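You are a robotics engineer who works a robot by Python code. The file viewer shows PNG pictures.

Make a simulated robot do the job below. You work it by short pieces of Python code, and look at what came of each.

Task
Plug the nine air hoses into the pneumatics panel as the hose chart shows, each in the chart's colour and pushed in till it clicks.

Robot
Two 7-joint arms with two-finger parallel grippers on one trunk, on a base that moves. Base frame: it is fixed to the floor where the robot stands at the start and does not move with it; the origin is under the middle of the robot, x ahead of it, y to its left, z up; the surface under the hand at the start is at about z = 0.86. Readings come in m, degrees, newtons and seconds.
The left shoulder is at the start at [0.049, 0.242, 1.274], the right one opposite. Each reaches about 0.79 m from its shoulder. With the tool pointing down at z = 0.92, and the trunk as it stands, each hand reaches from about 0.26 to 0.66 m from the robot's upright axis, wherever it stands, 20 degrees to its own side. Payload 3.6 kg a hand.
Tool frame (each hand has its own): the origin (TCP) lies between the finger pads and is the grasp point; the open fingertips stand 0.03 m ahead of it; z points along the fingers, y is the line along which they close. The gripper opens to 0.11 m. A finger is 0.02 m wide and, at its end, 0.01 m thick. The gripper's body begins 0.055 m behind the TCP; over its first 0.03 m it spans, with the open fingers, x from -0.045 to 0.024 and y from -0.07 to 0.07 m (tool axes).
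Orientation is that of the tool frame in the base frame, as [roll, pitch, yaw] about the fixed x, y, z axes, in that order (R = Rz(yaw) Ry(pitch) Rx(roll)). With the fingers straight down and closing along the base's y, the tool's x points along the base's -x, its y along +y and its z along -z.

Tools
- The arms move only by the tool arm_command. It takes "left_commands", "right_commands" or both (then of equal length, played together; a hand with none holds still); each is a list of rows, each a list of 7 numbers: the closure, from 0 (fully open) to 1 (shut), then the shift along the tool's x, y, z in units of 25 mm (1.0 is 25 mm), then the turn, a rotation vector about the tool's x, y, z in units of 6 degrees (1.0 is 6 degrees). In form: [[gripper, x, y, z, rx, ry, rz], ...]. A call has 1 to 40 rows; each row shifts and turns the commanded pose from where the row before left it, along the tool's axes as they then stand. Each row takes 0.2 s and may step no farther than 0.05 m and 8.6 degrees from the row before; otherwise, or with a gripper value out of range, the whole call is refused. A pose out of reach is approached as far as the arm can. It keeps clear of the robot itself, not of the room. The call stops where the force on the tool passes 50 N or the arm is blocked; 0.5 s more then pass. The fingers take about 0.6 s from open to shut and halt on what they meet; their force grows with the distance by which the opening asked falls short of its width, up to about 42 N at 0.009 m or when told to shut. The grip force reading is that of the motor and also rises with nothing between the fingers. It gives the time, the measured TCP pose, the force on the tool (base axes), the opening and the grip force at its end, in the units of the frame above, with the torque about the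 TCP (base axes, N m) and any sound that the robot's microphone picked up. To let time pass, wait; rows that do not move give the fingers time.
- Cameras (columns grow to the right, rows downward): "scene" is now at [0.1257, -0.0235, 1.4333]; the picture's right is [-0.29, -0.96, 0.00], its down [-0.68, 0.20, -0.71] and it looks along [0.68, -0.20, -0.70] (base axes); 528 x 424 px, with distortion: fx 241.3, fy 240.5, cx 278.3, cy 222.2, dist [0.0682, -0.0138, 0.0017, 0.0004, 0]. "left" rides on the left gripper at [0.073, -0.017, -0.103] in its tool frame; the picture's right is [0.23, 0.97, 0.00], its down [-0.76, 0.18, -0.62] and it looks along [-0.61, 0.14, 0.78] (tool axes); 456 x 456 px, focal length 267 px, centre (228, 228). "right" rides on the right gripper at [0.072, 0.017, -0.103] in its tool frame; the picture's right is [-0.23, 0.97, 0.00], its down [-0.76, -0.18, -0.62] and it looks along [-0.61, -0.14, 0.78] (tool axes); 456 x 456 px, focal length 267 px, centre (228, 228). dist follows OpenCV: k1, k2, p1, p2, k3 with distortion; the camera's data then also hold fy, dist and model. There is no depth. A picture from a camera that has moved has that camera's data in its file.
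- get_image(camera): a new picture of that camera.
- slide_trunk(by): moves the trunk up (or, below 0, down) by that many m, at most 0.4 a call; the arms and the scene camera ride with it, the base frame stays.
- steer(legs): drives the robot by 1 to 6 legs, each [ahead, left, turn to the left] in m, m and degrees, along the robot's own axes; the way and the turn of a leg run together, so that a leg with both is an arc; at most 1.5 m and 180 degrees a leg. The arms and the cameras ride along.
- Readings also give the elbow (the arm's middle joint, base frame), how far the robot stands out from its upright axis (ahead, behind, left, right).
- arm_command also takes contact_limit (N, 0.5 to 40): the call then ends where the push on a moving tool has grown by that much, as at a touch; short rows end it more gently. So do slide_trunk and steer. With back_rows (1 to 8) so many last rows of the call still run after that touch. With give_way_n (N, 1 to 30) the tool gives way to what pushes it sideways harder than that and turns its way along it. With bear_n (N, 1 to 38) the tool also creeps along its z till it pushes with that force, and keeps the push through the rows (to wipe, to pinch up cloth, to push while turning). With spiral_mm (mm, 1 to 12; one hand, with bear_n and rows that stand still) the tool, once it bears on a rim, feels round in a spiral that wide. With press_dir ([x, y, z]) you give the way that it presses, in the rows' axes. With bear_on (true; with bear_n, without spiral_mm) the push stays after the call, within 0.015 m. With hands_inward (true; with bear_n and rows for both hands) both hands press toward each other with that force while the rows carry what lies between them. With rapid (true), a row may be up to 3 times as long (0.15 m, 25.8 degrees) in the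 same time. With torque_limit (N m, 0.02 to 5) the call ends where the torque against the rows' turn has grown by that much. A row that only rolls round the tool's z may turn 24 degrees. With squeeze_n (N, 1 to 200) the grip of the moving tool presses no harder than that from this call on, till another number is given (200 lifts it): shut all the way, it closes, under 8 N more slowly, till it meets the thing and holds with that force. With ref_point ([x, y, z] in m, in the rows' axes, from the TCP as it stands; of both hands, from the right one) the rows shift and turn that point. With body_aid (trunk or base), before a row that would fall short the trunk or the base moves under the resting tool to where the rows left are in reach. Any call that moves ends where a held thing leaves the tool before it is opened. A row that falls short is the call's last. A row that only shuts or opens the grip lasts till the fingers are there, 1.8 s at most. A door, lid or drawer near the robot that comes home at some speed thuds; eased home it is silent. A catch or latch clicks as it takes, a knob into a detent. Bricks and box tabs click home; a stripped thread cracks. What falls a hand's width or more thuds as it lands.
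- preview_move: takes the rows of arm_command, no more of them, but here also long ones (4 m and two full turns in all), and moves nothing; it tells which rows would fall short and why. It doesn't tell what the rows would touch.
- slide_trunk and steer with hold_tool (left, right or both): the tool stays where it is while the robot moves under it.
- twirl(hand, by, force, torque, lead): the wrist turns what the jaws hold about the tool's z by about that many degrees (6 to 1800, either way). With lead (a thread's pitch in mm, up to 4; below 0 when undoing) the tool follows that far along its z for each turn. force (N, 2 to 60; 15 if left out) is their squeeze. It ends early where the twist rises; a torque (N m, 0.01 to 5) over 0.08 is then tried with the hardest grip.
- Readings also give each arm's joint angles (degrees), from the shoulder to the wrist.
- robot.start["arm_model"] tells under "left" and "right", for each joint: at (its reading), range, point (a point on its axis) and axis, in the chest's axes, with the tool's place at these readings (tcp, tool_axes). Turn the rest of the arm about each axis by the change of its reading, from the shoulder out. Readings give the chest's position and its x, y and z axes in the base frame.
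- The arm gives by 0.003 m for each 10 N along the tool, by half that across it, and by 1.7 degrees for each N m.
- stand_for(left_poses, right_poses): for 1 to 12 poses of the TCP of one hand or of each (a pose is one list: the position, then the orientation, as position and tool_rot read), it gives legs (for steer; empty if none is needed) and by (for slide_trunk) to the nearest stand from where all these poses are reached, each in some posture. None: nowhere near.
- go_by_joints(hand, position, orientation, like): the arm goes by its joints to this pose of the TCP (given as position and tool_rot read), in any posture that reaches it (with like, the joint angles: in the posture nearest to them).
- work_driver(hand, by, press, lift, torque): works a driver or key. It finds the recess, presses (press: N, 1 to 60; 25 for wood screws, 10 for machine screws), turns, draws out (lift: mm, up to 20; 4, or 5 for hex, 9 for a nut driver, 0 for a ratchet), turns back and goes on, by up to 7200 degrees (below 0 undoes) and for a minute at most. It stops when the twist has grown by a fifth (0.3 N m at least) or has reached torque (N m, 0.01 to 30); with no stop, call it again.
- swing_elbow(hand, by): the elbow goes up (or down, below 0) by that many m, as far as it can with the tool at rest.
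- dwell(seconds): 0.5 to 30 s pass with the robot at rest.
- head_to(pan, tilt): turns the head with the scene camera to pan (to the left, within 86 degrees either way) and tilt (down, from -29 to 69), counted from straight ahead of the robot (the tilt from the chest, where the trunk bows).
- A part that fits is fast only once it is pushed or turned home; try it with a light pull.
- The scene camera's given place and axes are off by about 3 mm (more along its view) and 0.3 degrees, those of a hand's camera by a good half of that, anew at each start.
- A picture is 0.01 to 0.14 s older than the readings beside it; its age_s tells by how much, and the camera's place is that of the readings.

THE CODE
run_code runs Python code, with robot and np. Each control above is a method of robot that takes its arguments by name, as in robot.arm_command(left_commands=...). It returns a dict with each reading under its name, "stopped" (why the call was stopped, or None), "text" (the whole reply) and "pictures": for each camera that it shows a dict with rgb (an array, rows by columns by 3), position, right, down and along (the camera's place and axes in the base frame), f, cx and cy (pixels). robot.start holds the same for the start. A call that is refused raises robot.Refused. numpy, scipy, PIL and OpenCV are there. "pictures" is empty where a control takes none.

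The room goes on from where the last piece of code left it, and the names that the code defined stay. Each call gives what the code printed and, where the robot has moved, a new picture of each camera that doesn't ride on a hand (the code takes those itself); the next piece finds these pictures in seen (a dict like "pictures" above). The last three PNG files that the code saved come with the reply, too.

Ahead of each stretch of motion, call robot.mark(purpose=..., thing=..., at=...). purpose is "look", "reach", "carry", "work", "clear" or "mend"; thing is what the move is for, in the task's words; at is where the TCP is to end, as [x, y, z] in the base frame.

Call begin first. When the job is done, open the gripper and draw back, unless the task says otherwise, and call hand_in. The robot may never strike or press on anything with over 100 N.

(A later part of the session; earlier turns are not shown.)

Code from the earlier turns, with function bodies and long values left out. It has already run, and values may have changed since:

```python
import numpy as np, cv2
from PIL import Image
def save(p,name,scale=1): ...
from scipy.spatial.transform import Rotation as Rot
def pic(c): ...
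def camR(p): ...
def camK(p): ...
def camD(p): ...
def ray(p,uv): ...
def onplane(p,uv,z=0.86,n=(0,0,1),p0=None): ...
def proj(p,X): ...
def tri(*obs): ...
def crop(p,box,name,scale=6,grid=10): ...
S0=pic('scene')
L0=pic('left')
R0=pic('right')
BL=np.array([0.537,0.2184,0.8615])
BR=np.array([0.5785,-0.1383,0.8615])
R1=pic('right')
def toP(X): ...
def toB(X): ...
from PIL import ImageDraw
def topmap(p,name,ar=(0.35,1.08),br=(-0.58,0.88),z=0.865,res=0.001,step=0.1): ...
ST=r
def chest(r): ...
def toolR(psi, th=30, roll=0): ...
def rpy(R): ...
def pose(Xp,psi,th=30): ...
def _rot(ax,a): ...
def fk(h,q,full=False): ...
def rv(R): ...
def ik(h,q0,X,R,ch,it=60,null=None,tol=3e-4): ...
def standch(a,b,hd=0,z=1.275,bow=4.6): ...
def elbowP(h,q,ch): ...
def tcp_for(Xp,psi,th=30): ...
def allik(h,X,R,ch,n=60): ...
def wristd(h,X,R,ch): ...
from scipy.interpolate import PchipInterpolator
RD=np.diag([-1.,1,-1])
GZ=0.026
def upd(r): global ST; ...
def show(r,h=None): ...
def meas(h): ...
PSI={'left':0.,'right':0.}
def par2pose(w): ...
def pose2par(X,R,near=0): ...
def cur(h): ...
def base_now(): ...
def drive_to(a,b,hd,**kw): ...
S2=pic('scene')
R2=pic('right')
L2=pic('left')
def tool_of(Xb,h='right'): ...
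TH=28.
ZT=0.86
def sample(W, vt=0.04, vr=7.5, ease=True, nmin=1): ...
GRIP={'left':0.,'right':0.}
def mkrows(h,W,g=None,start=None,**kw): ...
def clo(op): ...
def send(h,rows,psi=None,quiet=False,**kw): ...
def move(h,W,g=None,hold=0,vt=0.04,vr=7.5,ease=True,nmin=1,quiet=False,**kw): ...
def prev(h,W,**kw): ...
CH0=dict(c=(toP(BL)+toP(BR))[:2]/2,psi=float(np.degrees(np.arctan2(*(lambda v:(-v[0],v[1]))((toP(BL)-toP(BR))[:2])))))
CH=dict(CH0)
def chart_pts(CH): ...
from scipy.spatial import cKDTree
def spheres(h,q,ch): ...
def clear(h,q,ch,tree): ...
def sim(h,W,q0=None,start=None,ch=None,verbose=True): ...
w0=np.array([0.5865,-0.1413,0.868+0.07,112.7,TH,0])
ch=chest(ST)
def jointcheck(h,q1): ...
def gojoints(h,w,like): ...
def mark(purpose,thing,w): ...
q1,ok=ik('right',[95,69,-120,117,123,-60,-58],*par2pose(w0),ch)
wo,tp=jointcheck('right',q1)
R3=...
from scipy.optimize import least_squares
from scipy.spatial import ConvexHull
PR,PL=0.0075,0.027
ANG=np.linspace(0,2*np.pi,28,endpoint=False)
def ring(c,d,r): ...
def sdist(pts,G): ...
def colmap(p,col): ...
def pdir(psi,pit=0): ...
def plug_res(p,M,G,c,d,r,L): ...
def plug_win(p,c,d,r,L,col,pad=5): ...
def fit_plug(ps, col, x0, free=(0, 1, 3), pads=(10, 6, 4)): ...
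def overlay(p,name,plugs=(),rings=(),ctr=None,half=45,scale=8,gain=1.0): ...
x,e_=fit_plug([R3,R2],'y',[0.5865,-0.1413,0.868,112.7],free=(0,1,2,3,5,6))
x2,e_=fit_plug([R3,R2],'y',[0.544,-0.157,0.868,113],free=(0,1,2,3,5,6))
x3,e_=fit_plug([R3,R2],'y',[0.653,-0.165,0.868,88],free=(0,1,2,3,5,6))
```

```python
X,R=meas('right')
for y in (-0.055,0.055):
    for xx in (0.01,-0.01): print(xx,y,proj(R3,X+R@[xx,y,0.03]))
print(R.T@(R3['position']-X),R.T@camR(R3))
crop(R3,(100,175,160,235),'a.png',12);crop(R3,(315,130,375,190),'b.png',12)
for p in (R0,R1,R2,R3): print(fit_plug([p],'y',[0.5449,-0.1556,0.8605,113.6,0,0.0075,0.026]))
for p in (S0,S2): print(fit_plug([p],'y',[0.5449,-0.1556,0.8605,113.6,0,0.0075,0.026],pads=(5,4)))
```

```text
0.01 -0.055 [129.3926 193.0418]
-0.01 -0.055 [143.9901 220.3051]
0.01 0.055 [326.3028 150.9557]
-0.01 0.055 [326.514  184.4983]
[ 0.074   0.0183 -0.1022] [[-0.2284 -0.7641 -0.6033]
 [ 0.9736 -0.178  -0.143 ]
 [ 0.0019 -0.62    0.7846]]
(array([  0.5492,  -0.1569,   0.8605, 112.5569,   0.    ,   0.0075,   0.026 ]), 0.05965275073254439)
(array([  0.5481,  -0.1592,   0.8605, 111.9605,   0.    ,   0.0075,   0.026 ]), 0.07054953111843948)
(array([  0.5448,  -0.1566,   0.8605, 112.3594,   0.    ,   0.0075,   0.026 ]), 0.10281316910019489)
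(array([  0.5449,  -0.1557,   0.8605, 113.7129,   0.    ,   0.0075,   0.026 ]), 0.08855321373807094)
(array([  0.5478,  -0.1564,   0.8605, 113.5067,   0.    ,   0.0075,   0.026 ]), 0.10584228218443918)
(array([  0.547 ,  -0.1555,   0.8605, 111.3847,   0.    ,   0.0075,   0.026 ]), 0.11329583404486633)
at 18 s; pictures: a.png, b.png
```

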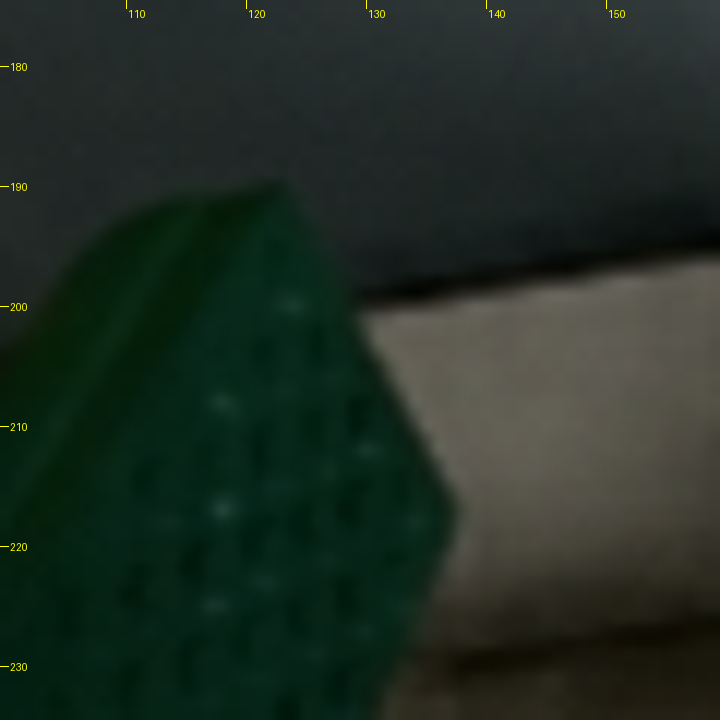

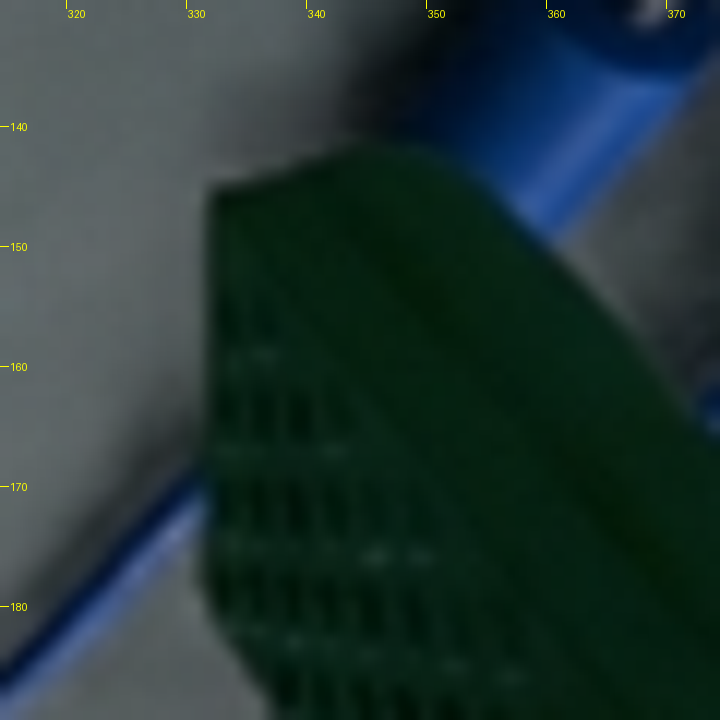

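```python
def pic(c):
    r=robot.get_image(camera=c);upd(r);p=r['pictures'][c]
    if 'left_position' in r and c!='scene': p['tool']=meas(c)
    return p
r=robot.get_image(camera='right');print(r.keys());print(r['text'])
R3b=pic('right');X,R=meas('right');print(cur('right'),R.T@(R3b['position']-X),R3b['position'],R3['position'])
```

```text
dict_keys(['stopped', 'text', 'taken', 'pictures'])
taken
[  0.5863  -0.1414   0.9383 112.6942  28.1001   0.1764] [ 0.074   0.0183 -0.1022] [ 0.5523 -0.3832  1.0166] [ 0.5523 -0.3832  1.0166]
at 18 s; pictures: none, as the robot has not moved
```

```python
EXT={}
for h,p in (('left',L0),('right',R0)):
    X=np.array(robot.start[h+'_position']);R=Rot.from_euler('xyz',robot.start[h+'_tool_rot'],degrees=True).as_matrix()
    EXT[h]=(R.T@(p['position']-X),R.T@camR(p));print(h,EXT[h][0],EXT[h][1].T)
def toolfromcam(h,p):
    R=camR(p)@EXT[h][1].T;return p['position']-R@EXT[h][0],R
print(pose2par(*toolfromcam('right',R3),100),cur('right'))
print(pose2par(*toolfromcam('right',R2)),pose2par(*toolfromcam('left',L2)),cur('left'))
r=show(robot.dwell(seconds=0.5))
R3b=pic('right');print(pose2par(*toolfromcam('right',R3b),100))
```

```text
left [ 0.072  -0.0167 -0.1041] [[ 0.228   0.9737  0.0004]
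 [-0.7613  0.1786 -0.6233]
 [-0.6069  0.1418  0.782 ]]
right [ 0.0719  0.0163 -0.1026] [[-0.228   0.9737 -0.0018]
 [-0.7622 -0.1797 -0.6219]
 [-0.6058 -0.1404  0.7831]]
[  0.5856  -0.1438   0.9366 112.5945  27.9178   0.0293] [  0.5863  -0.1414   0.9383 112.6942  28.1001   0.1764]
[ 0.5451 -0.1868  1.2276  5.0682  0.0171 -0.1124] [ 0.6377  0.1246  1.3188  5.0565 -0.0594  0.0146] [ 0.6377  0.1254  1.3192  5.2    -0.     -0.    ]
t=18.5 stopped=None
 left par=[ 0.638   0.1255  1.3191  5.2    -0.     -0.    ] F=[-0.   0.1 -0.8] T=[0.02 0.01 0.  ] open=0.1101 grip=0.1 q=[ 137   10 -100   78  -90  120 -153] elbow=[0.488 0.368 1.481]
 right par=[  0.5868  -0.1415   0.9379 112.6471  28.1      0.0882] F=[ 0.1  0.7 -0.7] T=[-0.03 -0.01 -0.03] open=0.1099 grip=0.1 q=[  92   70 -116  117  122  -62  -56] elbow=[ 0.453 -0.429  1.254]
[  0.586   -0.1439   0.9362 112.5419  27.9406   0.0719]
at 18 s; pictures: scene
```

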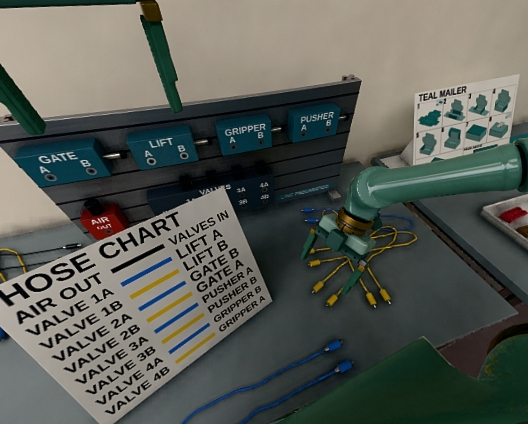

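```python
OFF={'left':np.zeros(6),'right':np.zeros(6)}
def raw(h): return pose2par(*meas(h),near=PSI[h])
def cur(h): return raw(h)+OFF[h]
def pic(c):
    p=robot.get_image(camera=c)['pictures'][c]
    if c!='scene':
        p['par']=pose2par(*toolfromcam(c,p),near=PSI[c]);OFF[c]=p['par']-raw(c)
    return p
PL=0.026
R3=pic('right')
x,e_=fit_plug([R3],'y',[0.589,-0.139,0.863,112]);print(x,e_)
def grasp_par(x,z):
    t=np.radians(x[3]);return np.array([x[0]-0.002*np.cos(t),x[1]-0.002*np.sin(t),z,x[3],TH,0])
w=grasp_par(x,0.882)
move('right',[w],g=clo(0.034),vt=0.02,hold=1)
R4=pic('right');print(R4['par'],OFF['right'])
x4,e_=fit_plug([R4],'y',x);print(x4,e_)
x34,e_=fit_plug([R4,R3],'y',x,free=(0,1,2,3,5,6));print(x34,e_)
save(R4,'a.png',2);overlay(R4,'b.png',[x34],half=50)
```

```text
[  0.5899  -0.1406   0.863  111.5601   0.       0.0075   0.026 ] 0.18484202601632224
t=19.8 stopped=None
 right par=[  0.5911  -0.1427   0.8807 111.5948  27.7405  -0.0163] F=[-0.1  0.7 -0.3] T=[ 0.01 -0.01 -0.01] open=0.0339 grip=0.1 q=[  84   66 -116  110  118  -54  -61] elbow=[ 0.473 -0.418  1.231]
  >> right joints allow a turn about the tool's z of: [240.0, -110.0]
[  0.5902  -0.1422   0.8825 111.6177  27.9509  -0.0904] [-0.0016 -0.0019  0.0002 -0.0823  0.0509 -0.0904]
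[  0.589   -0.1351   0.863  111.3134   0.       0.0075   0.026 ] 0.2539005926923098
[  0.5918  -0.148    0.8732 111.7707   0.       0.0066   0.0217] 0.18097978140027335
at 20 s; pictures: scene, a.png, b.png
```

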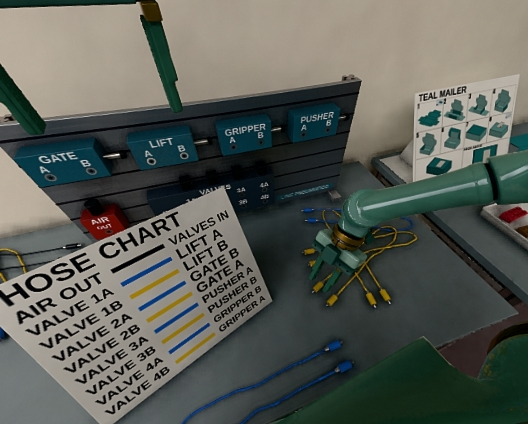

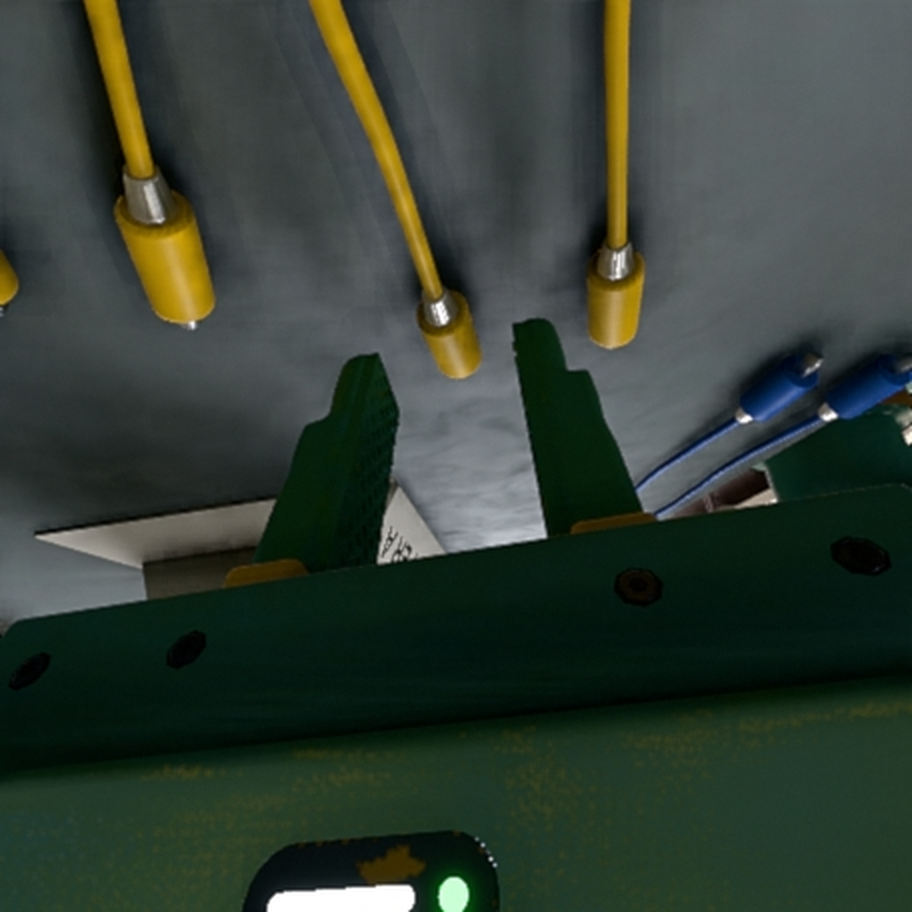

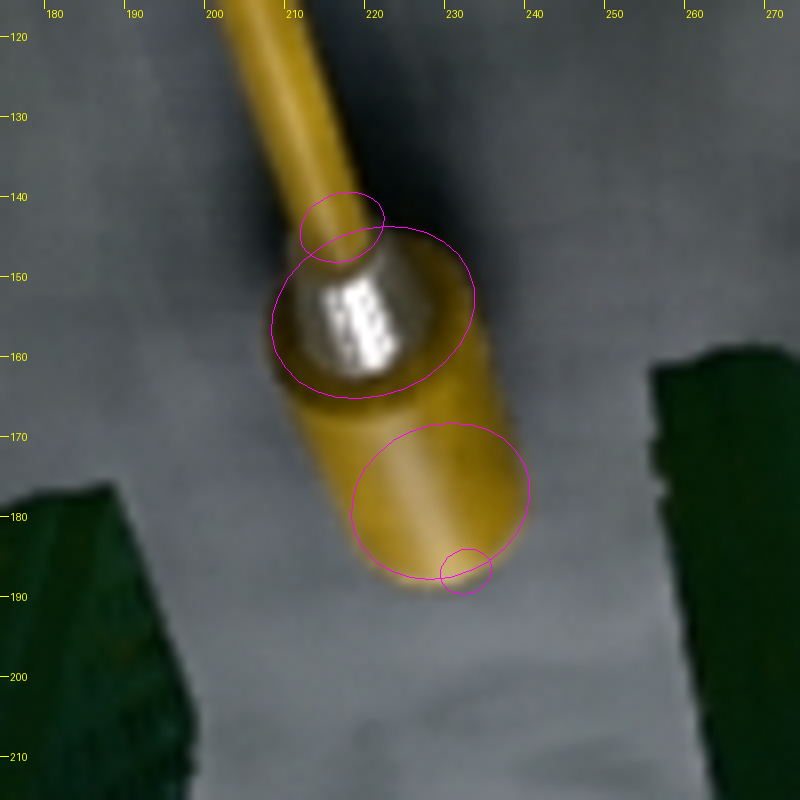

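```python
def plug_win(p,c,d,r,L,col,pad=5):
    body=proj(p,np.vstack([ring(c-d*L/2,d,r),ring(c+d*L/2,d,r)]));lo=np.maximum(body.min(0)-pad-2,0).astype(int);hi=np.minimum(body.max(0)+pad+3,p['rgb'].shape[1::-1]).astype(int)
    xx,yy=np.meshgrid(np.arange(lo[0],hi[0]),np.arange(lo[1],hi[1]));G=np.c_[xx.ravel(),yy.ravel()].astype(float)
    fer=proj(p,np.vstack([ring(c-d*(L/2+0.02),d,0.0035),ring(c-d*L/2,d,0.005)]));sd=sdist(body,G)
    keep=(sd<pad)&(sd>-pad)&(sdist(fer,G)>0.8);G=G[keep];return G,colmap(p,col)[G[:,1].astype(int),G[:,0].astype(int)]
def colmap(p,col):
    I=p['rgb'].astype(float);r,g,b=I[...,0],I[...,1],I[...,2];s=r+g+b+12
    if col=='y': return np.clip(((r-b)/s-0.03)/0.27,0,1)
    if col=='b': return np.clip(((b-np.maximum(r,0.85*g))/s-0.07)/0.20,0,1)
for z in (0.864,0.868,0.872):
    for p in (R3,R4): print(fit_plug([p],'y',[0.59,-0.143,z,111.5,0,0.007,0.025],free=(0,1,3,5,6)))
x,_=fit_plug([R4],'y',[0.59,-0.143,0.868,111.5,0,0.007,0.025])
w=grasp_par(x,0.860)
r=move('right',[w],vt=0.003,ease=False,contact_limit=3)
R5=pic('right');print(R5['par'],raw('right'))
overlay(R5,'a.png',[x],half=50)
```

```text
(array([  0.5898,  -0.1407,   0.864 , 111.5798,   0.    ,   0.0075,   0.0237]), 0.07417103867200667)
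(array([  0.5892,  -0.1361,   0.864 , 111.2525,   0.    ,   0.0074,   0.024 ]), 0.09381614496690667)
(array([  0.5905,  -0.1439,   0.868 , 111.5969,   0.    ,   0.0073,   0.0229]), 0.07192276558130865)
(array([  0.5904,  -0.1412,   0.868 , 111.2695,   0.    ,   0.0071,   0.0229]), 0.09170827395696488)
(array([  0.5913,  -0.1472,   0.872 , 111.5967,   0.    ,   0.0071,   0.0223]), 0.07211944138489053)
(array([  0.5917,  -0.1463,   0.872 , 111.3009,   0.    ,   0.0068,   0.0219]), 0.09122634875196318)
t=21.7 stopped=stopped in row 7 (right hand): the force on the tool changed by as much as was asked; the commanded pose now lies on the row's line, as far along as the tool got
 right par=[  0.5908  -0.1416   0.869  111.6177  27.9509  -0.0904] F=[-1.  -0.2  2.1] T=[ 0.02  0.   -0.01] open=0.0339 grip=0.3 q=[  82   64 -116  108  117  -53  -63] elbow=[ 0.475 -0.416  1.226]
  >> right joints allow a turn about the tool's z of: [250.0, -110.0]
  >> stopped in row 7 (right hand): the force on the tool changed by as much as was asked; the commanded pose now lies on the row's line, as far along as the tool got
[  0.5929  -0.1423   0.8681 111.6259  28.0161  -0.1623] [  0.5925  -0.1397   0.8688 111.7     27.9      0.    ]
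at 22 s; pictures: scene, a.png
```

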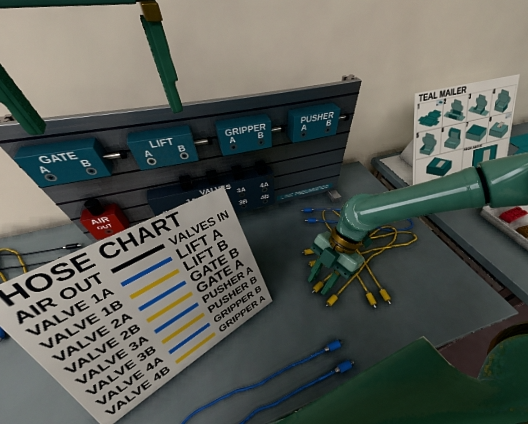

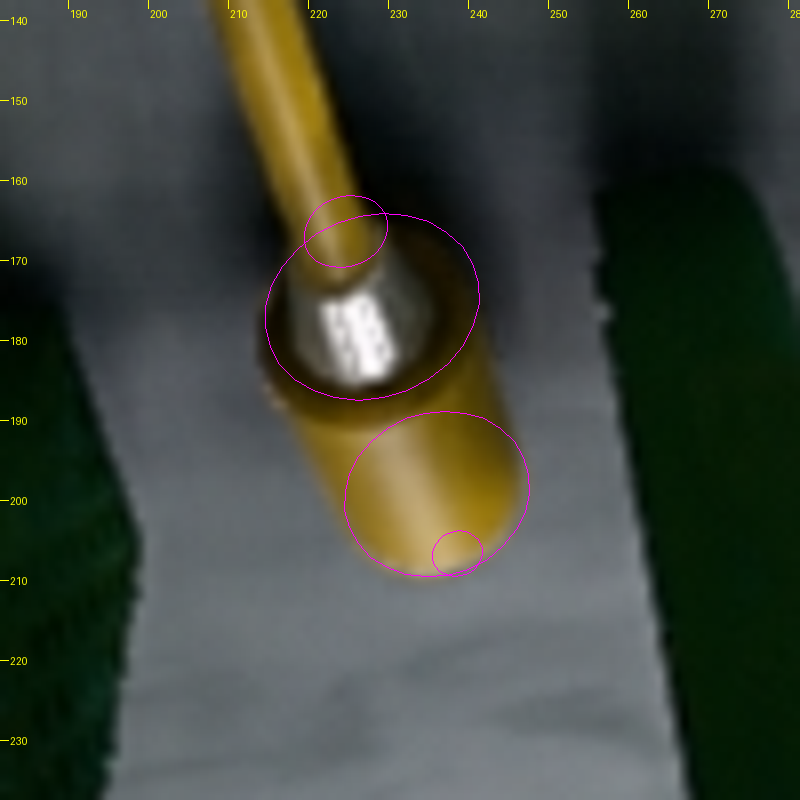

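```python
ims=[]
for p,x0 in [(R3,[0.653,-0.165,0.8675,88]),(R3,[0.544,-0.157,0.8675,113]),(R4,[0.653,-0.165,0.8675,88]),(R4,[0.544,-0.157,0.8675,113]),(R3,[0.59,-0.142,0.8675,112]),(R5,[0.59,-0.14,0.8675,112])]:
    x,e_=fit_plug([p],'y',x0,free=(0,1,3,5,6));print(x,e_);ims.append(overlay(p,None,[x],half=50,scale=5,gain=1.4))
def tile(ims,name,nc=3):
    w,h=ims[0].size;T=Image.new('RGB',(w*min(nc,len(ims)),h*((len(ims)+nc-1)//nc)))
    for i,im in enumerate(ims): T.paste(im,(w*(i%nc),h*(i//nc)))
    T.save(name)
tile(ims,'a.png')
for x0 in [[0.5155,-0.248,0.8675,175],[0.512,-0.286,0.8675,175],[0.693,-0.168,0.8675,87],[0.653,-0.165,0.8675,88],[0.544,-0.157,0.8675,113],[0.587,-0.141,0.8675,112]]:
    print(fit_plug([R2],'y',x0,free=(0,1,3,5,6),pads=(5,4)))
```

```text
[ 0.6573 -0.1679  0.8675 87.6781  0.      0.0075  0.0254] 0.09744671080890928
[  0.548   -0.1605   0.8675 113.734    0.       0.0074   0.0242] 0.06375085119094175
[ 0.658  -0.1651  0.8675 86.8966  0.      0.0074  0.0254] 0.07536631444803742
[  0.5472  -0.1578   0.8675 113.7946   0.       0.0072   0.0249] 0.08867167004732589
[  0.5904  -0.1436   0.8675 111.5787   0.       0.0073   0.0231] 0.0745104114184981
[  0.5909  -0.141    0.8675 111.6503   0.       0.007    0.023 ] 0.12102197846202126
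(array([  0.5148,  -0.2476,   0.8675, 174.2188,   0.    ,   0.009 ,   0.0262]), 0.09017959263438921)
(array([  0.5114,  -0.2853,   0.8675, 175.2528,   0.    ,   0.0089,   0.0257]), 0.08941002439830395)
(array([ 0.693 , -0.1671,  0.8675, 82.9457,  0.    ,  0.0083,  0.0258]), 0.07688482035065446)
(array([ 0.6532, -0.1651,  0.8675, 86.268 ,  0.    ,  0.0087,  0.0264]), 0.0837441431993584)
(array([  0.5437,  -0.1569,   0.8675, 112.5081,   0.    ,   0.0085,   0.0272]), 0.0926046958010994)
(array([  0.5867,  -0.1406,   0.8675, 112.2475,   0.    ,   0.0085,   0.0267]), 0.08582353636410803)
at 22 s; pictures: a.png
```

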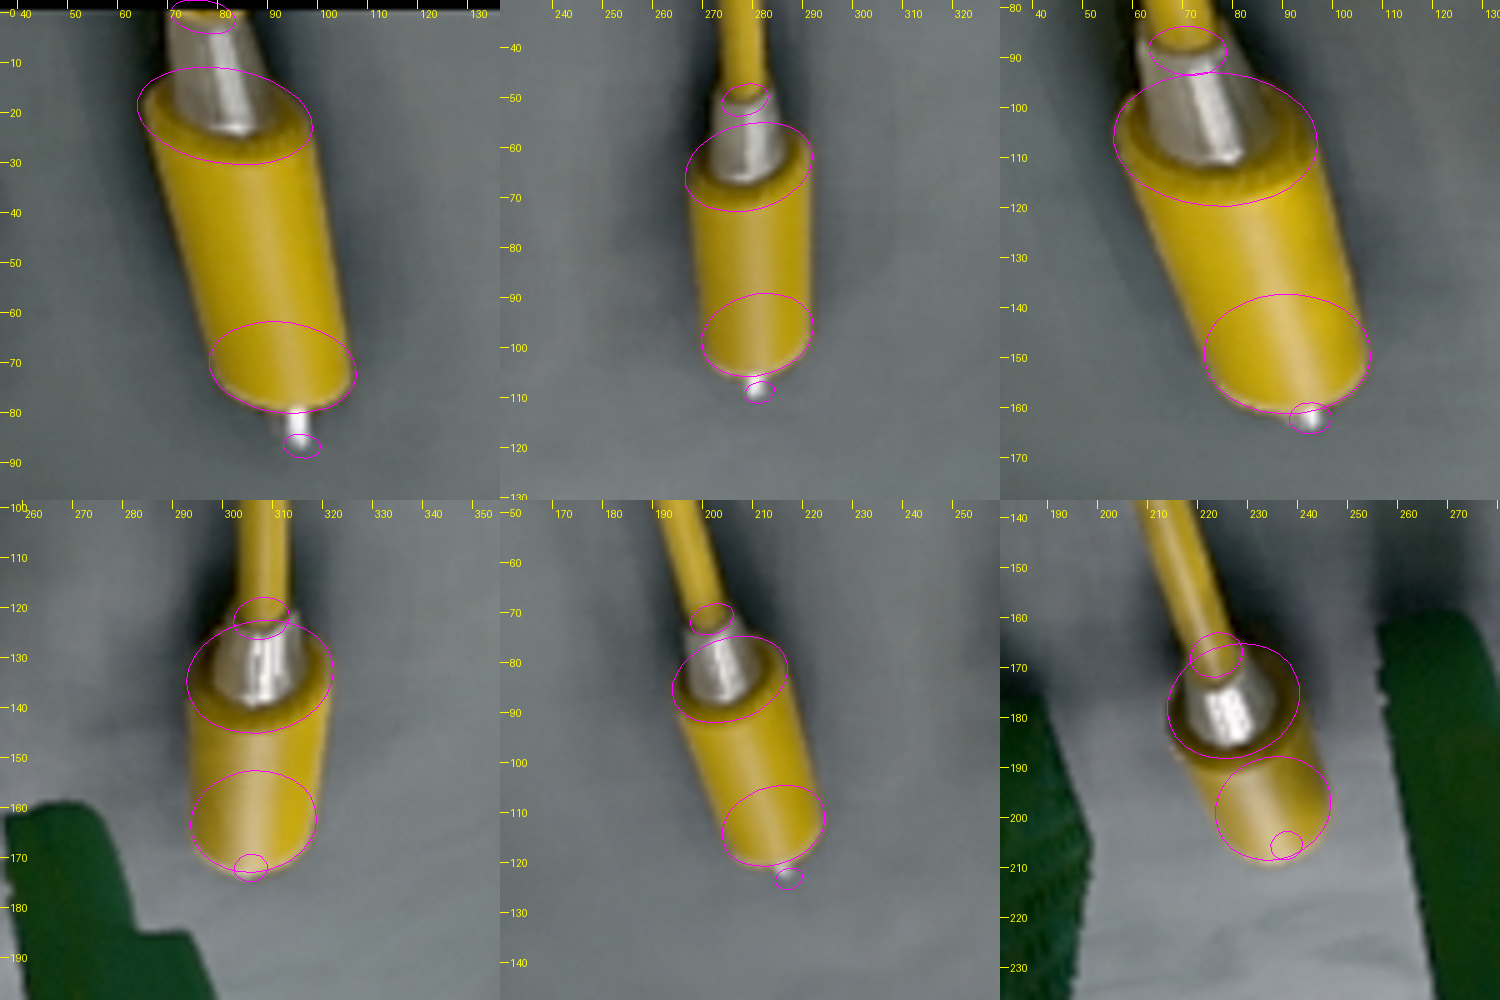

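```python
PL=0.026;PR=0.0075
r=send('right',[[1,0,0,-0.02,0,0,0],[1,0,0,0,0,0,0],[1,0,0,0,0,0,0]])
G1=pic('right')
w=cur('right');W=[w+[0.005,0,0.045,-5,0,0],[0.72,-0.12,0.945,35,TH,0],[0.81,-0.09,0.930,0,TH,0]]
sim('right',W);prev('right',W)
overlay(G1,'a.png',[x],half=50,gain=1.4)
if 0.009<r['right_opening']<0.017:
    mark('carry','yellow hose plug to VALVE 4B',[0.853,-0.09,0.929,0,TH,0])
    move('right',W)
    G2=pic('right');save(G2,'b.png',2)
```

```text
t=22.6 stopped=None
 right par=[  0.5932  -0.1438   0.8677 111.6259  28.0161  -0.1623] F=[0.7 0.7 0.3] T=[-0.01 -0.03  0.03] open=0.0125 grip=41.9 q=[  82   64 -116  108  118  -53  -63] elbow=[ 0.475 -0.412  1.224]
  >> right joints allow a turn about the tool's z of: [250.0, -110.0]
sim n 21 bad 0 maxjump 11 q [  88.   40. -109.   97.   70.  -68.   97.] elbow [ 0.57 -0.32  1.24] {'chart': (0.055, 'cam', 20), 'panel': (0.071, 'body', 20), 'table/wall': (0.08, 'body', 0)}
preview 17 rows: every row is in reach
t=26.5 stopped=None
 right par=[ 0.812  -0.0896  0.9317 -0.0499 27.9133  0.0654] F=[-0.2 -0.4 -0.3] T=[ 0.02 -0.01 -0.02] open=0.0125 grip=42.1 q=[  88   40 -108   96   71  -69   96] elbow=[ 0.565 -0.311  1.235]
  >> right joints allow a turn about the tool's z of: [80.0, -280.0]
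at 27 s; pictures: scene, a.png, b.png
```

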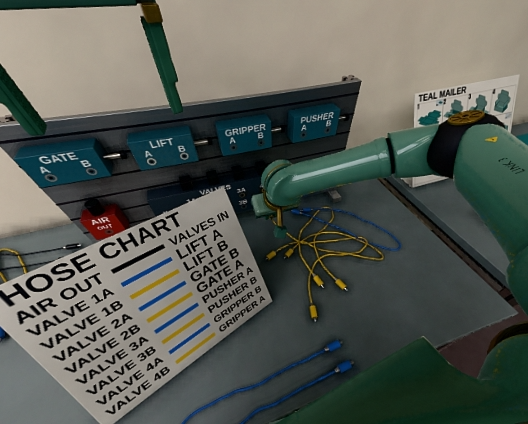

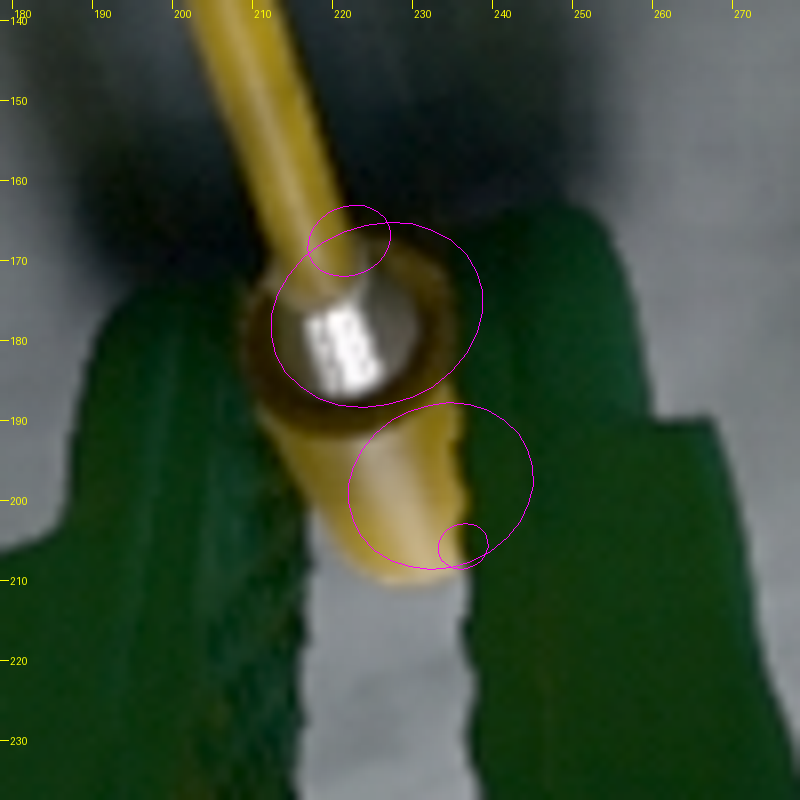

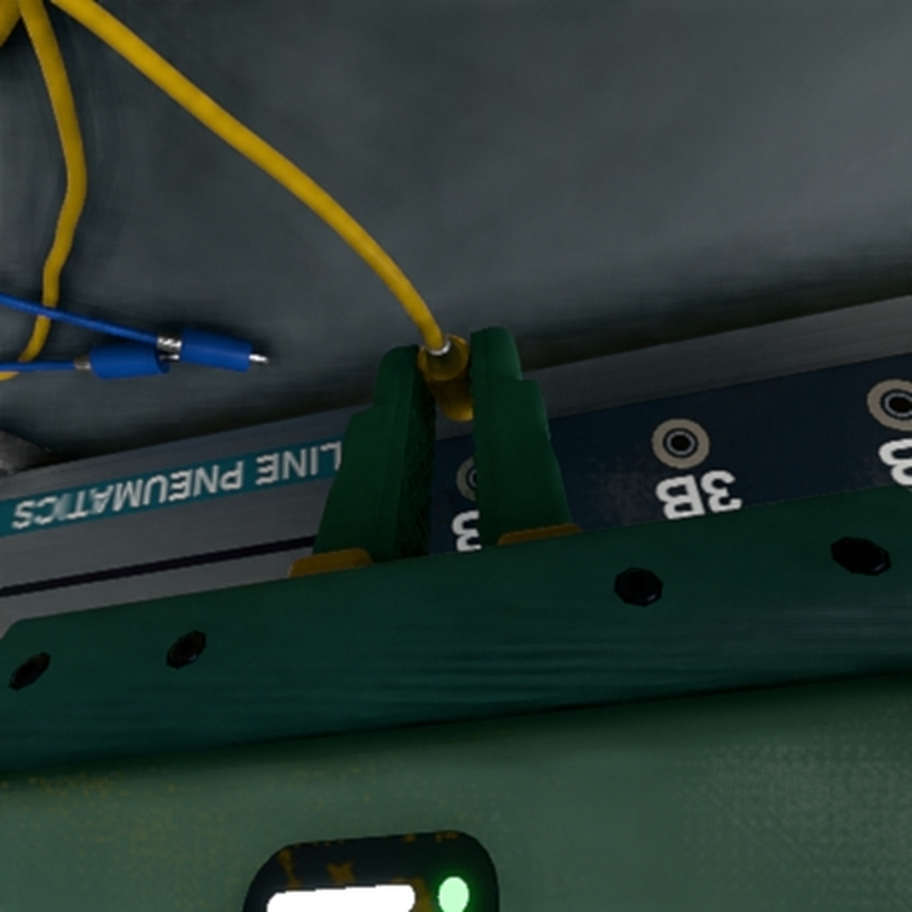

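```python
S3=pic('scene')
crop(S3,(220,140,430,340),'a.png',5)
crop(G2,(195,150,456,280),'b.png',5)
print(G2['par'],raw('right'))
```

```text
[ 0.8107 -0.0895  0.9317 -0.043  27.982   0.1217] [ 0.8128 -0.0884  0.9321 -0.1067 27.8001  0.1769]
at 27 s; pictures: a.png, b.png
```

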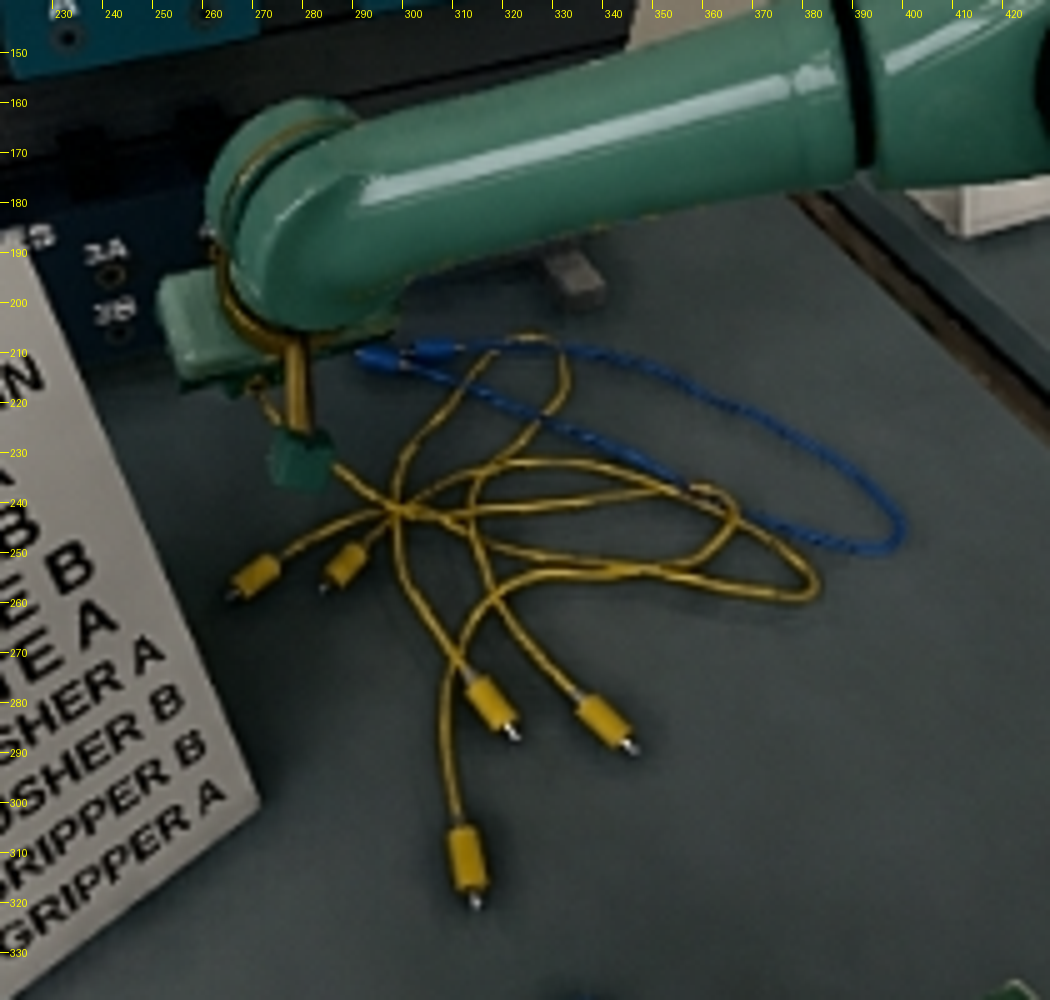

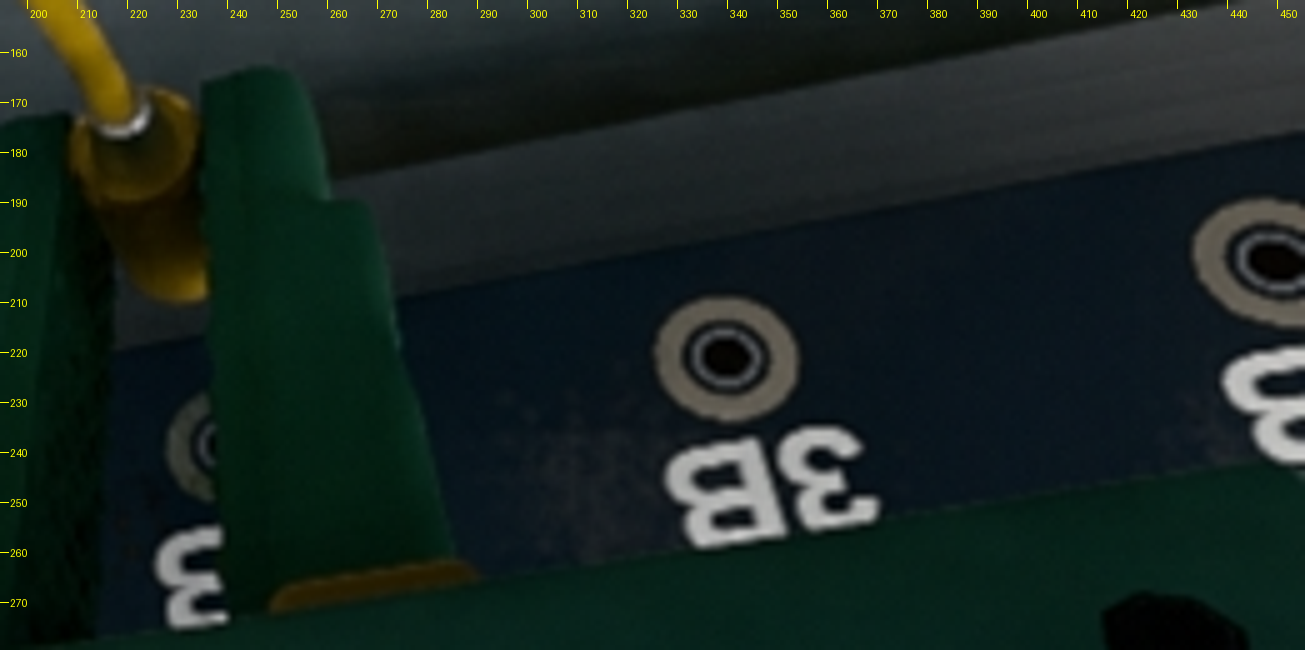

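```python
def sg(x): return 1/(1+np.exp(np.clip(-x,-30,30)))
def pix2plane(p,G,a):
    n=cv2.undistortPoints(G.reshape(-1,1,2).astype(float),camK(p),camD(p))[:,0];D=toP(np.c_[n,np.ones(len(n))]@camR(p).T);o=toP(p['position'])
    return o+D*((a-o[0])/D[:,:1])
RO,RI=0.0085,0.005
def fit_port(p,c,freeR=False,search=0.006,mask=True):
    c=np.array(c,float);uv=proj(p,ring(toB(c),pdir(0),0.011+search));H,W_=p['rgb'].shape[:2]
    lo=np.maximum(uv.min(0),0).astype(int);hi=np.minimum(uv.max(0)+1,[W_,H]).astype(int)
    if (hi-lo).min()<4: return None
    xx,yy=np.meshgrid(np.arange(lo[0],hi[0]),np.arange(lo[1],hi[1]));G=np.c_[xx.ravel(),yy.ravel()]
    I=cv2.GaussianBlur(p['rgb'].astype(np.float32),(0,0),0.8);r,g,b=I[...,0],I[...,1],I[...,2]
    bad=((g>1.12*b+2)&(g>1.35*r+3))|((r>b*1.8+8))|((b>1.7*g+10)&(b>70))
    bad=cv2.dilate(cv2.morphologyEx(bad.astype(np.uint8),cv2.MORPH_OPEN,np.ones((3,3))),np.ones((3,3)))>0
    if mask: G=G[~bad[G[:,1],G[:,0]]]
    if len(G)<30: return None
    V=p['rgb'][G[:,1],G[:,0],0].astype(float);Y=pix2plane(p,G,c[0])[:,1:];px=np.linalg.norm(toB(c)-p['position'])/p['f'];s=0.4*px
    def res(v,sel):
        ro,ri=(v[2],v[3]) if len(v)>2 else (RO,RI)
        rr=np.linalg.norm(Y[sel]-v[:2],axis=1)
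        A=np.c_[np.ones(len(rr)),sg((ro-rr)/s)-sg((ri-rr)/s),sg((ri-rr)/s),np.exp(-0.5*((rr-0.0037)/(0.0003+s))**2)]
        k=np.linalg.solve(A.T@A+1e-3*np.eye(4),A.T@V[sel]);return A@k-V[sel],k
    best=None
    for db in np.arange(-search,search+1e-6,0.001):
        for dz in np.arange(-search,search+1e-6,0.001):
            v=c[1:]+[db,dz];sel=np.linalg.norm(Y-v,axis=1)<0.0102
            if sel.sum()<25: continue
            e,k=res(v,sel);sc=(1-e.var()/(V[sel].var()+4))*min(1,sel.sum()*px*px/8e-5)*(k[1]>0)
            if best is None or sc>best[0]: best=(sc,v)
    if best is None: return None
    v=best[1];v=np.r_[v,RO,RI] if freeR else v
    for _ in range(2):
        sel=np.linalg.norm(Y-v[:2],axis=1)<0.0102
        so=least_squares(lambda u:res(v+u*1e-3,sel)[0],np.zeros(len(v)),loss='soft_l1',f_scale=10);v=v+so.x*1e-3
    return np.r_[c[0],v],round(float(best[0]),2),int(sel.sum())
for nm,uv,uv2 in [('3B',(339.8,221),(326.5,240.8)),('2B',(449.6,201.3),(359.3,237.5))]: X,e_=tri((G2,uv),(R2,uv2));print(nm,toP(X),e_)
for a in (0.866,0.870):
    for b in (-0.090,-0.024,0.042): print(fit_port(G2,(a,b,0.929),freeR=b>-0.05))
print('R2');
for b in (-0.090,-0.024,0.042): print(fit_port(R2,(0.870,b,0.929)))
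```

```text
3B [ 0.8584 -0.0263  0.9439] [0.001, 0.001]
2B [0.8566 0.0383 0.9452] [0.0013, 0.0013]
(array([ 0.866 , -0.0976,  0.9394]), 0.15, 247)
(array([ 0.866 , -0.0232,  0.941 ,  0.0098,  0.0099]), 0.14, 601)
(array([0.866 , 0.0454, 0.9405, 0.0086, 0.0026]), 0.22, 514)
(array([ 0.87  , -0.0982,  0.9383]), 0.23, 256)
(array([ 0.87  , -0.0221,  0.9394,  0.0058,  0.0094]), 0.15, 618)
(array([0.87  , 0.0487, 0.9398, 0.0099, 0.0031]), 0.21, 493)
R2
(array([ 0.87  , -0.0903,  0.9317]), 0.79, 52)
(array([ 0.87  , -0.0228,  0.9322]), 0.75, 51)
(array([0.87  , 0.0441, 0.9325]), 0.79, 52)
at 27 s; pictures: none, as the robot has not moved
```

```python
for a in (0.856,0.858,0.860):
    for b in (-0.091,-0.026,0.039): print(fit_port(G2,(a,b,0.944),freeR=b>-0.05),fit_port(R2,(a,b,0.944)))
# held plug: fit in the tool's own level frame, fingers masked
def held_fit(p,col,h,x0=(0.003,0,-0.0005,0,0),free=(0,1,4),pads=(6,4,3),prior=None):
    # x = along, left, up of the plug's middle from the grip point, yaw, pitch; in the level frame of the hand
    X,R=toolfromcam(h,p);F=R@(Rot.from_euler('y',-TH,degrees=True).as_matrix()@RD).T;g0=X+GZ*R[:,2]
    def cd(y):
        t,e=np.radians(y[3:5]);return g0+F@y[:3],F@np.array([np.cos(t)*np.cos(e),np.sin(t)*np.cos(e),np.sin(e)])
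    I=cv2.GaussianBlur(p['rgb'].astype(np.float32),(0,0),0.6);r,g,b=I[...,0],I[...,1],I[...,2]
    fing=(g>1.05*b+1)&(g>1.4*r+2);fing=cv2.dilate(cv2.morphologyEx(fing.astype(np.uint8),cv2.MORPH_OPEN,np.ones((2,2))),np.ones((3,3)))>0
    x=np.array(x0,float);free=list(free);sc=np.array([1e-3,1e-3,1e-3,3,3])
    for pad in pads:
        G,M=plug_win(p,*cd(x),PR,PL,col,pad);k=~fing[G[:,1].astype(int),G[:,0].astype(int)];G=G[k];M=M[k]
        def f(v):
            y=x.copy();y[free]+=v*sc[free];return np.r_[plug_res(p,M,G,*cd(y),PR,PL),0.15*((y-np.array(x0))/sc)[free]]
        s=least_squares(f,np.zeros(len(free)),loss='soft_l1',f_scale=0.5);x[free]+=s.x*sc[free]
    c,d=cd(x);dp=toP(d);xp=np.r_[toP(c),np.degrees(np.arctan2(dp[1],dp[0])),np.degrees(np.arcsin(dp[2])),PR,PL]
    return x,xp,toP(c+d*(PL/2+0.009)),round(float(np.sqrt(np.mean(s.fun**2))),3)
ims=[]
for p in (G1,G2):
    for fr in [(0,1),(0,1,4),(0,1,2,4),(0,1,3,4)]:
        o=held_fit(p,'y','right',free=fr);print(fr,o)
        if len(fr)<4: ims.append(overlay(p,None,[o[1]],half=35,scale=8,gain=1.6))
tile(ims,'a.png',2)
```

```text
(array([ 0.856 , -0.092 ,  0.9445]), 0.84, 197) (array([ 0.856 , -0.0934,  0.9466]), 0.52, 56)
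(array([ 0.856 , -0.026 ,  0.9449,  0.0087,  0.0054]), 0.89, 756) (array([ 0.856 , -0.0283,  0.9473]), 0.81, 57)
(array([0.856 , 0.0394, 0.9453, 0.0088, 0.0054]), 0.82, 601) (array([0.856 , 0.0363, 0.9477]), 0.81, 56)
(array([ 0.858 , -0.0923,  0.9437]), 0.78, 195) (array([ 0.858 , -0.0929,  0.9445]), 0.43, 55)
(array([ 0.858 , -0.0254,  0.9442,  0.0088,  0.0054]), 0.74, 739) (array([ 0.858 , -0.0275,  0.9451]), 0.81, 56)
(array([0.858 , 0.0408, 0.9446, 0.0089, 0.0055]), 0.7, 591) (array([0.858 , 0.0374, 0.9455]), 0.8, 56)
(array([ 0.86  , -0.0926,  0.9429]), 0.84, 189) (array([ 0.86  , -0.0925,  0.9424]), 0.5, 55)
(array([ 0.86  , -0.0249,  0.9434,  0.0089,  0.0055]), 0.72, 723) (array([ 0.86  , -0.0268,  0.9431]), 0.49, 54)
(array([0.86  , 0.0421, 0.9438, 0.009 , 0.0055]), 0.77, 578) (array([0.86  , 0.0386, 0.9432]), 0.8, 55)
(0, 1) (array([ 0.0003, -0.0016, -0.0005,  0.    ,  0.    ]), array([  0.5934,  -0.1416,   0.8675, 111.7568,   0.0132,   0.0075,   0.026 ]), array([ 0.5852, -0.1212,  0.8675]), 0.209)
(0, 1, 4) (array([ 0.0014, -0.0015, -0.0005,  0.    , -4.7639]), array([  0.5929,  -0.1406,   0.8675, 111.7475,  -4.7508,   0.0075,   0.026 ]), array([ 0.5847, -0.1202,  0.8657]), 0.152)
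(0, 1, 2, 4) (array([-0.0005, -0.0012,  0.0008,  0.    , -6.1647]), array([  0.5933,  -0.1425,   0.8688, 111.7448,  -6.1515,   0.0075,   0.026 ]), array([ 0.5852, -0.1222,  0.8665]), 0.153)
(0, 1, 3, 4) (array([ 0.0015, -0.0014, -0.0005, -1.2388, -5.5208]), array([  0.5928,  -0.1405,   0.8675, 110.5073,  -5.5052,   0.0075,   0.026 ]), array([ 0.5851, -0.12  ,  0.8654]), 0.146)
(0, 1) (array([ 0.0016, -0.0012, -0.0005,  0.    ,  0.    ]), array([ 0.8123, -0.0906,  0.9312, -0.0429, -0.018 ,  0.0075,  0.026 ]), array([ 0.8343, -0.0907,  0.9312]), 0.286)
(0, 1, 4) (array([ 0.0034, -0.0013, -0.0005,  0.    , -7.2262]), array([ 0.814 , -0.0908,  0.9312, -0.0275, -7.2441,  0.0075,  0.026 ]), array([ 0.8358, -0.0908,  0.9284]), 0.071)
(0, 1, 2, 4) (array([ 0.0038, -0.0014, -0.0008,  0.    , -6.9112]), array([ 0.8145, -0.0909,  0.9309, -0.0282, -6.9292,  0.0075,  0.026 ]), array([ 0.8363, -0.0909,  0.9282]), 0.071)
(0, 1, 3, 4) (array([ 0.0032, -0.0014, -0.0005,  0.9458, -6.4955]), array([ 0.8138, -0.0909,  0.9312,  0.9168, -6.5115,  0.0075,  0.026 ]), array([ 0.8357, -0.0905,  0.9287]), 0.066)
at 27 s; pictures: a.png
```

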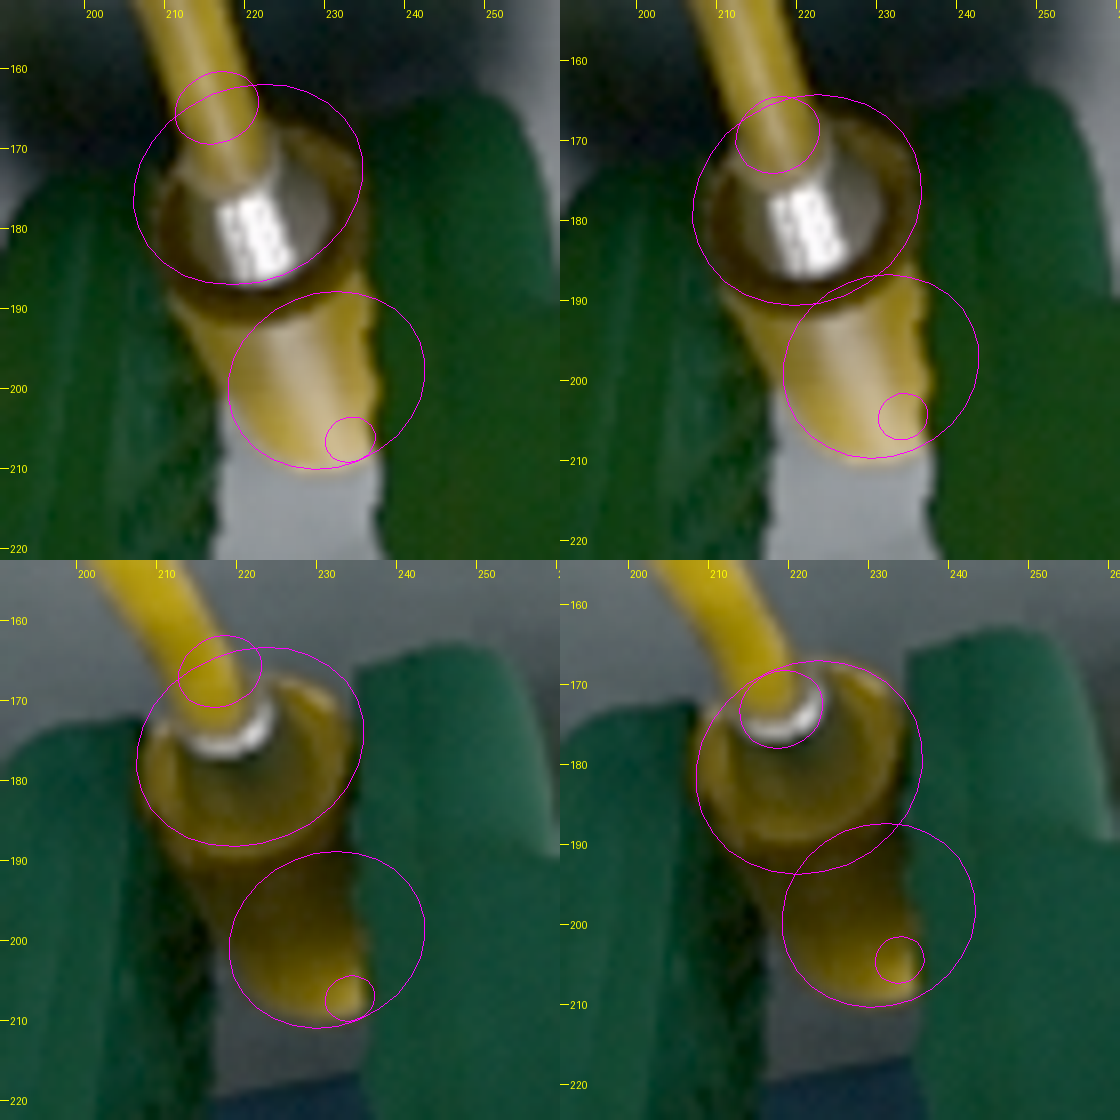

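```python
PL=0.0255;STEM=0.0095;RO,RI=0.0087,0.0054
def tip_tool(hd):
    Fm=(Rot.from_euler('y',-TH,degrees=True).as_matrix()@RD).T;t,e=np.radians(hd[3:5]);d=np.array([np.cos(t)*np.cos(e),np.sin(t)*np.cos(e),np.sin(e)])
    return np.array([0,0,GZ])+Fm@(np.array(hd[:3])+d*(PL/2+STEM)),Fm@d
PPSI=0.0
def par_for_tip(tip,hd,roll=0,lean=None):
    w=np.r_[tip,PPSI-hd[3],TH-hd[4] if lean is None else lean,roll];X,R=par2pose(w);w[:3]+=np.array(tip)-toP(X+R@tip_tool(hd)[0]);return w
def tip_now(h,hd):
    X,R=par2pose(cur(h));return toP(X+R@tip_tool(hd)[0])
hd=np.array([0.002,-0.0013,0.0002,0,-5.5])
print(tip_now('right',hd))
w=par_for_tip((0.856-0.008,-0.0915,0.9447),hd);print(w);sim('right',[w,w+[0.018,0,0,0,0,0]])
mark('work','yellow hose plug into VALVE 4B',w+[0.018,0,0,0,0,0])
move('right',[w],vt=0.01,vr=3)
G3=pic('right');print(G3['par'],tip_now('right',hd))
for a in (0.854,0.856,0.858):
    print([fit_port(G3,(a,b,0.9445),search=0.004) for b in (-0.091,-0.026)])
o=held_fit(G3,'y','right',x0=hd);print(o)
overlay(G3,'a.png',[o[1]],[((0.856,-0.0915,0.9447),RO),((0.856,-0.0915,0.9447),0.003)],half=45,gain=1.6);save(G3,'b.png',2)
```

```text
[ 0.8348 -0.0908  0.9298]
[ 0.8238 -0.0902  0.9443  0.     33.5     0.    ]
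sim n 3 bad 0 maxjump 4 q [  87.   39. -107.   93.   65.  -66.   96.] elbow [ 0.57 -0.31  1.23] {'chart': (0.055, 'cam', 0), 'panel': (0.047, 'body', 2), 'table/wall': (0.13, 'cam', 2)}
t=28.2 stopped=None
 right par=[ 0.8234 -0.0912  0.9435 -0.3813 33.4819  0.0284] F=[ 0.6 -0.5 -1.2] T=[-0.05 -0.    0.  ] open=0.0125 grip=42.0 q=[  87   40 -108   98   64  -69  100] elbow=[ 0.568 -0.318  1.234]
  >> right joints allow a turn about the tool's z of: [80.0, -290.0]
[ 0.824  -0.0902  0.9434 -0.526  33.3648 -0.0909] [ 0.8482 -0.0917  0.9438]
[(array([ 0.854 , -0.091 ,  0.9441]), 0.63, 128), (array([ 0.854 , -0.0259,  0.9446]), 0.94, 837)]
[(array([ 0.856 , -0.0913,  0.9433]), 0.62, 126), (array([ 0.856 , -0.0253,  0.9437]), 0.86, 821)]
[(array([ 0.858 , -0.0916,  0.9425]), 0.68, 124), (array([ 0.858 , -0.0247,  0.9429]), 0.78, 792)]
(array([ 0.0025, -0.0012,  0.0002,  0.    , -5.369 ]), array([ 0.8264, -0.0914,  0.9439, -0.526 , -0.0042,  0.0075,  0.0255]), array([ 0.8482, -0.0916,  0.9439]), 0.108)
at 29 s; pictures: scene, a.png, b.png
```

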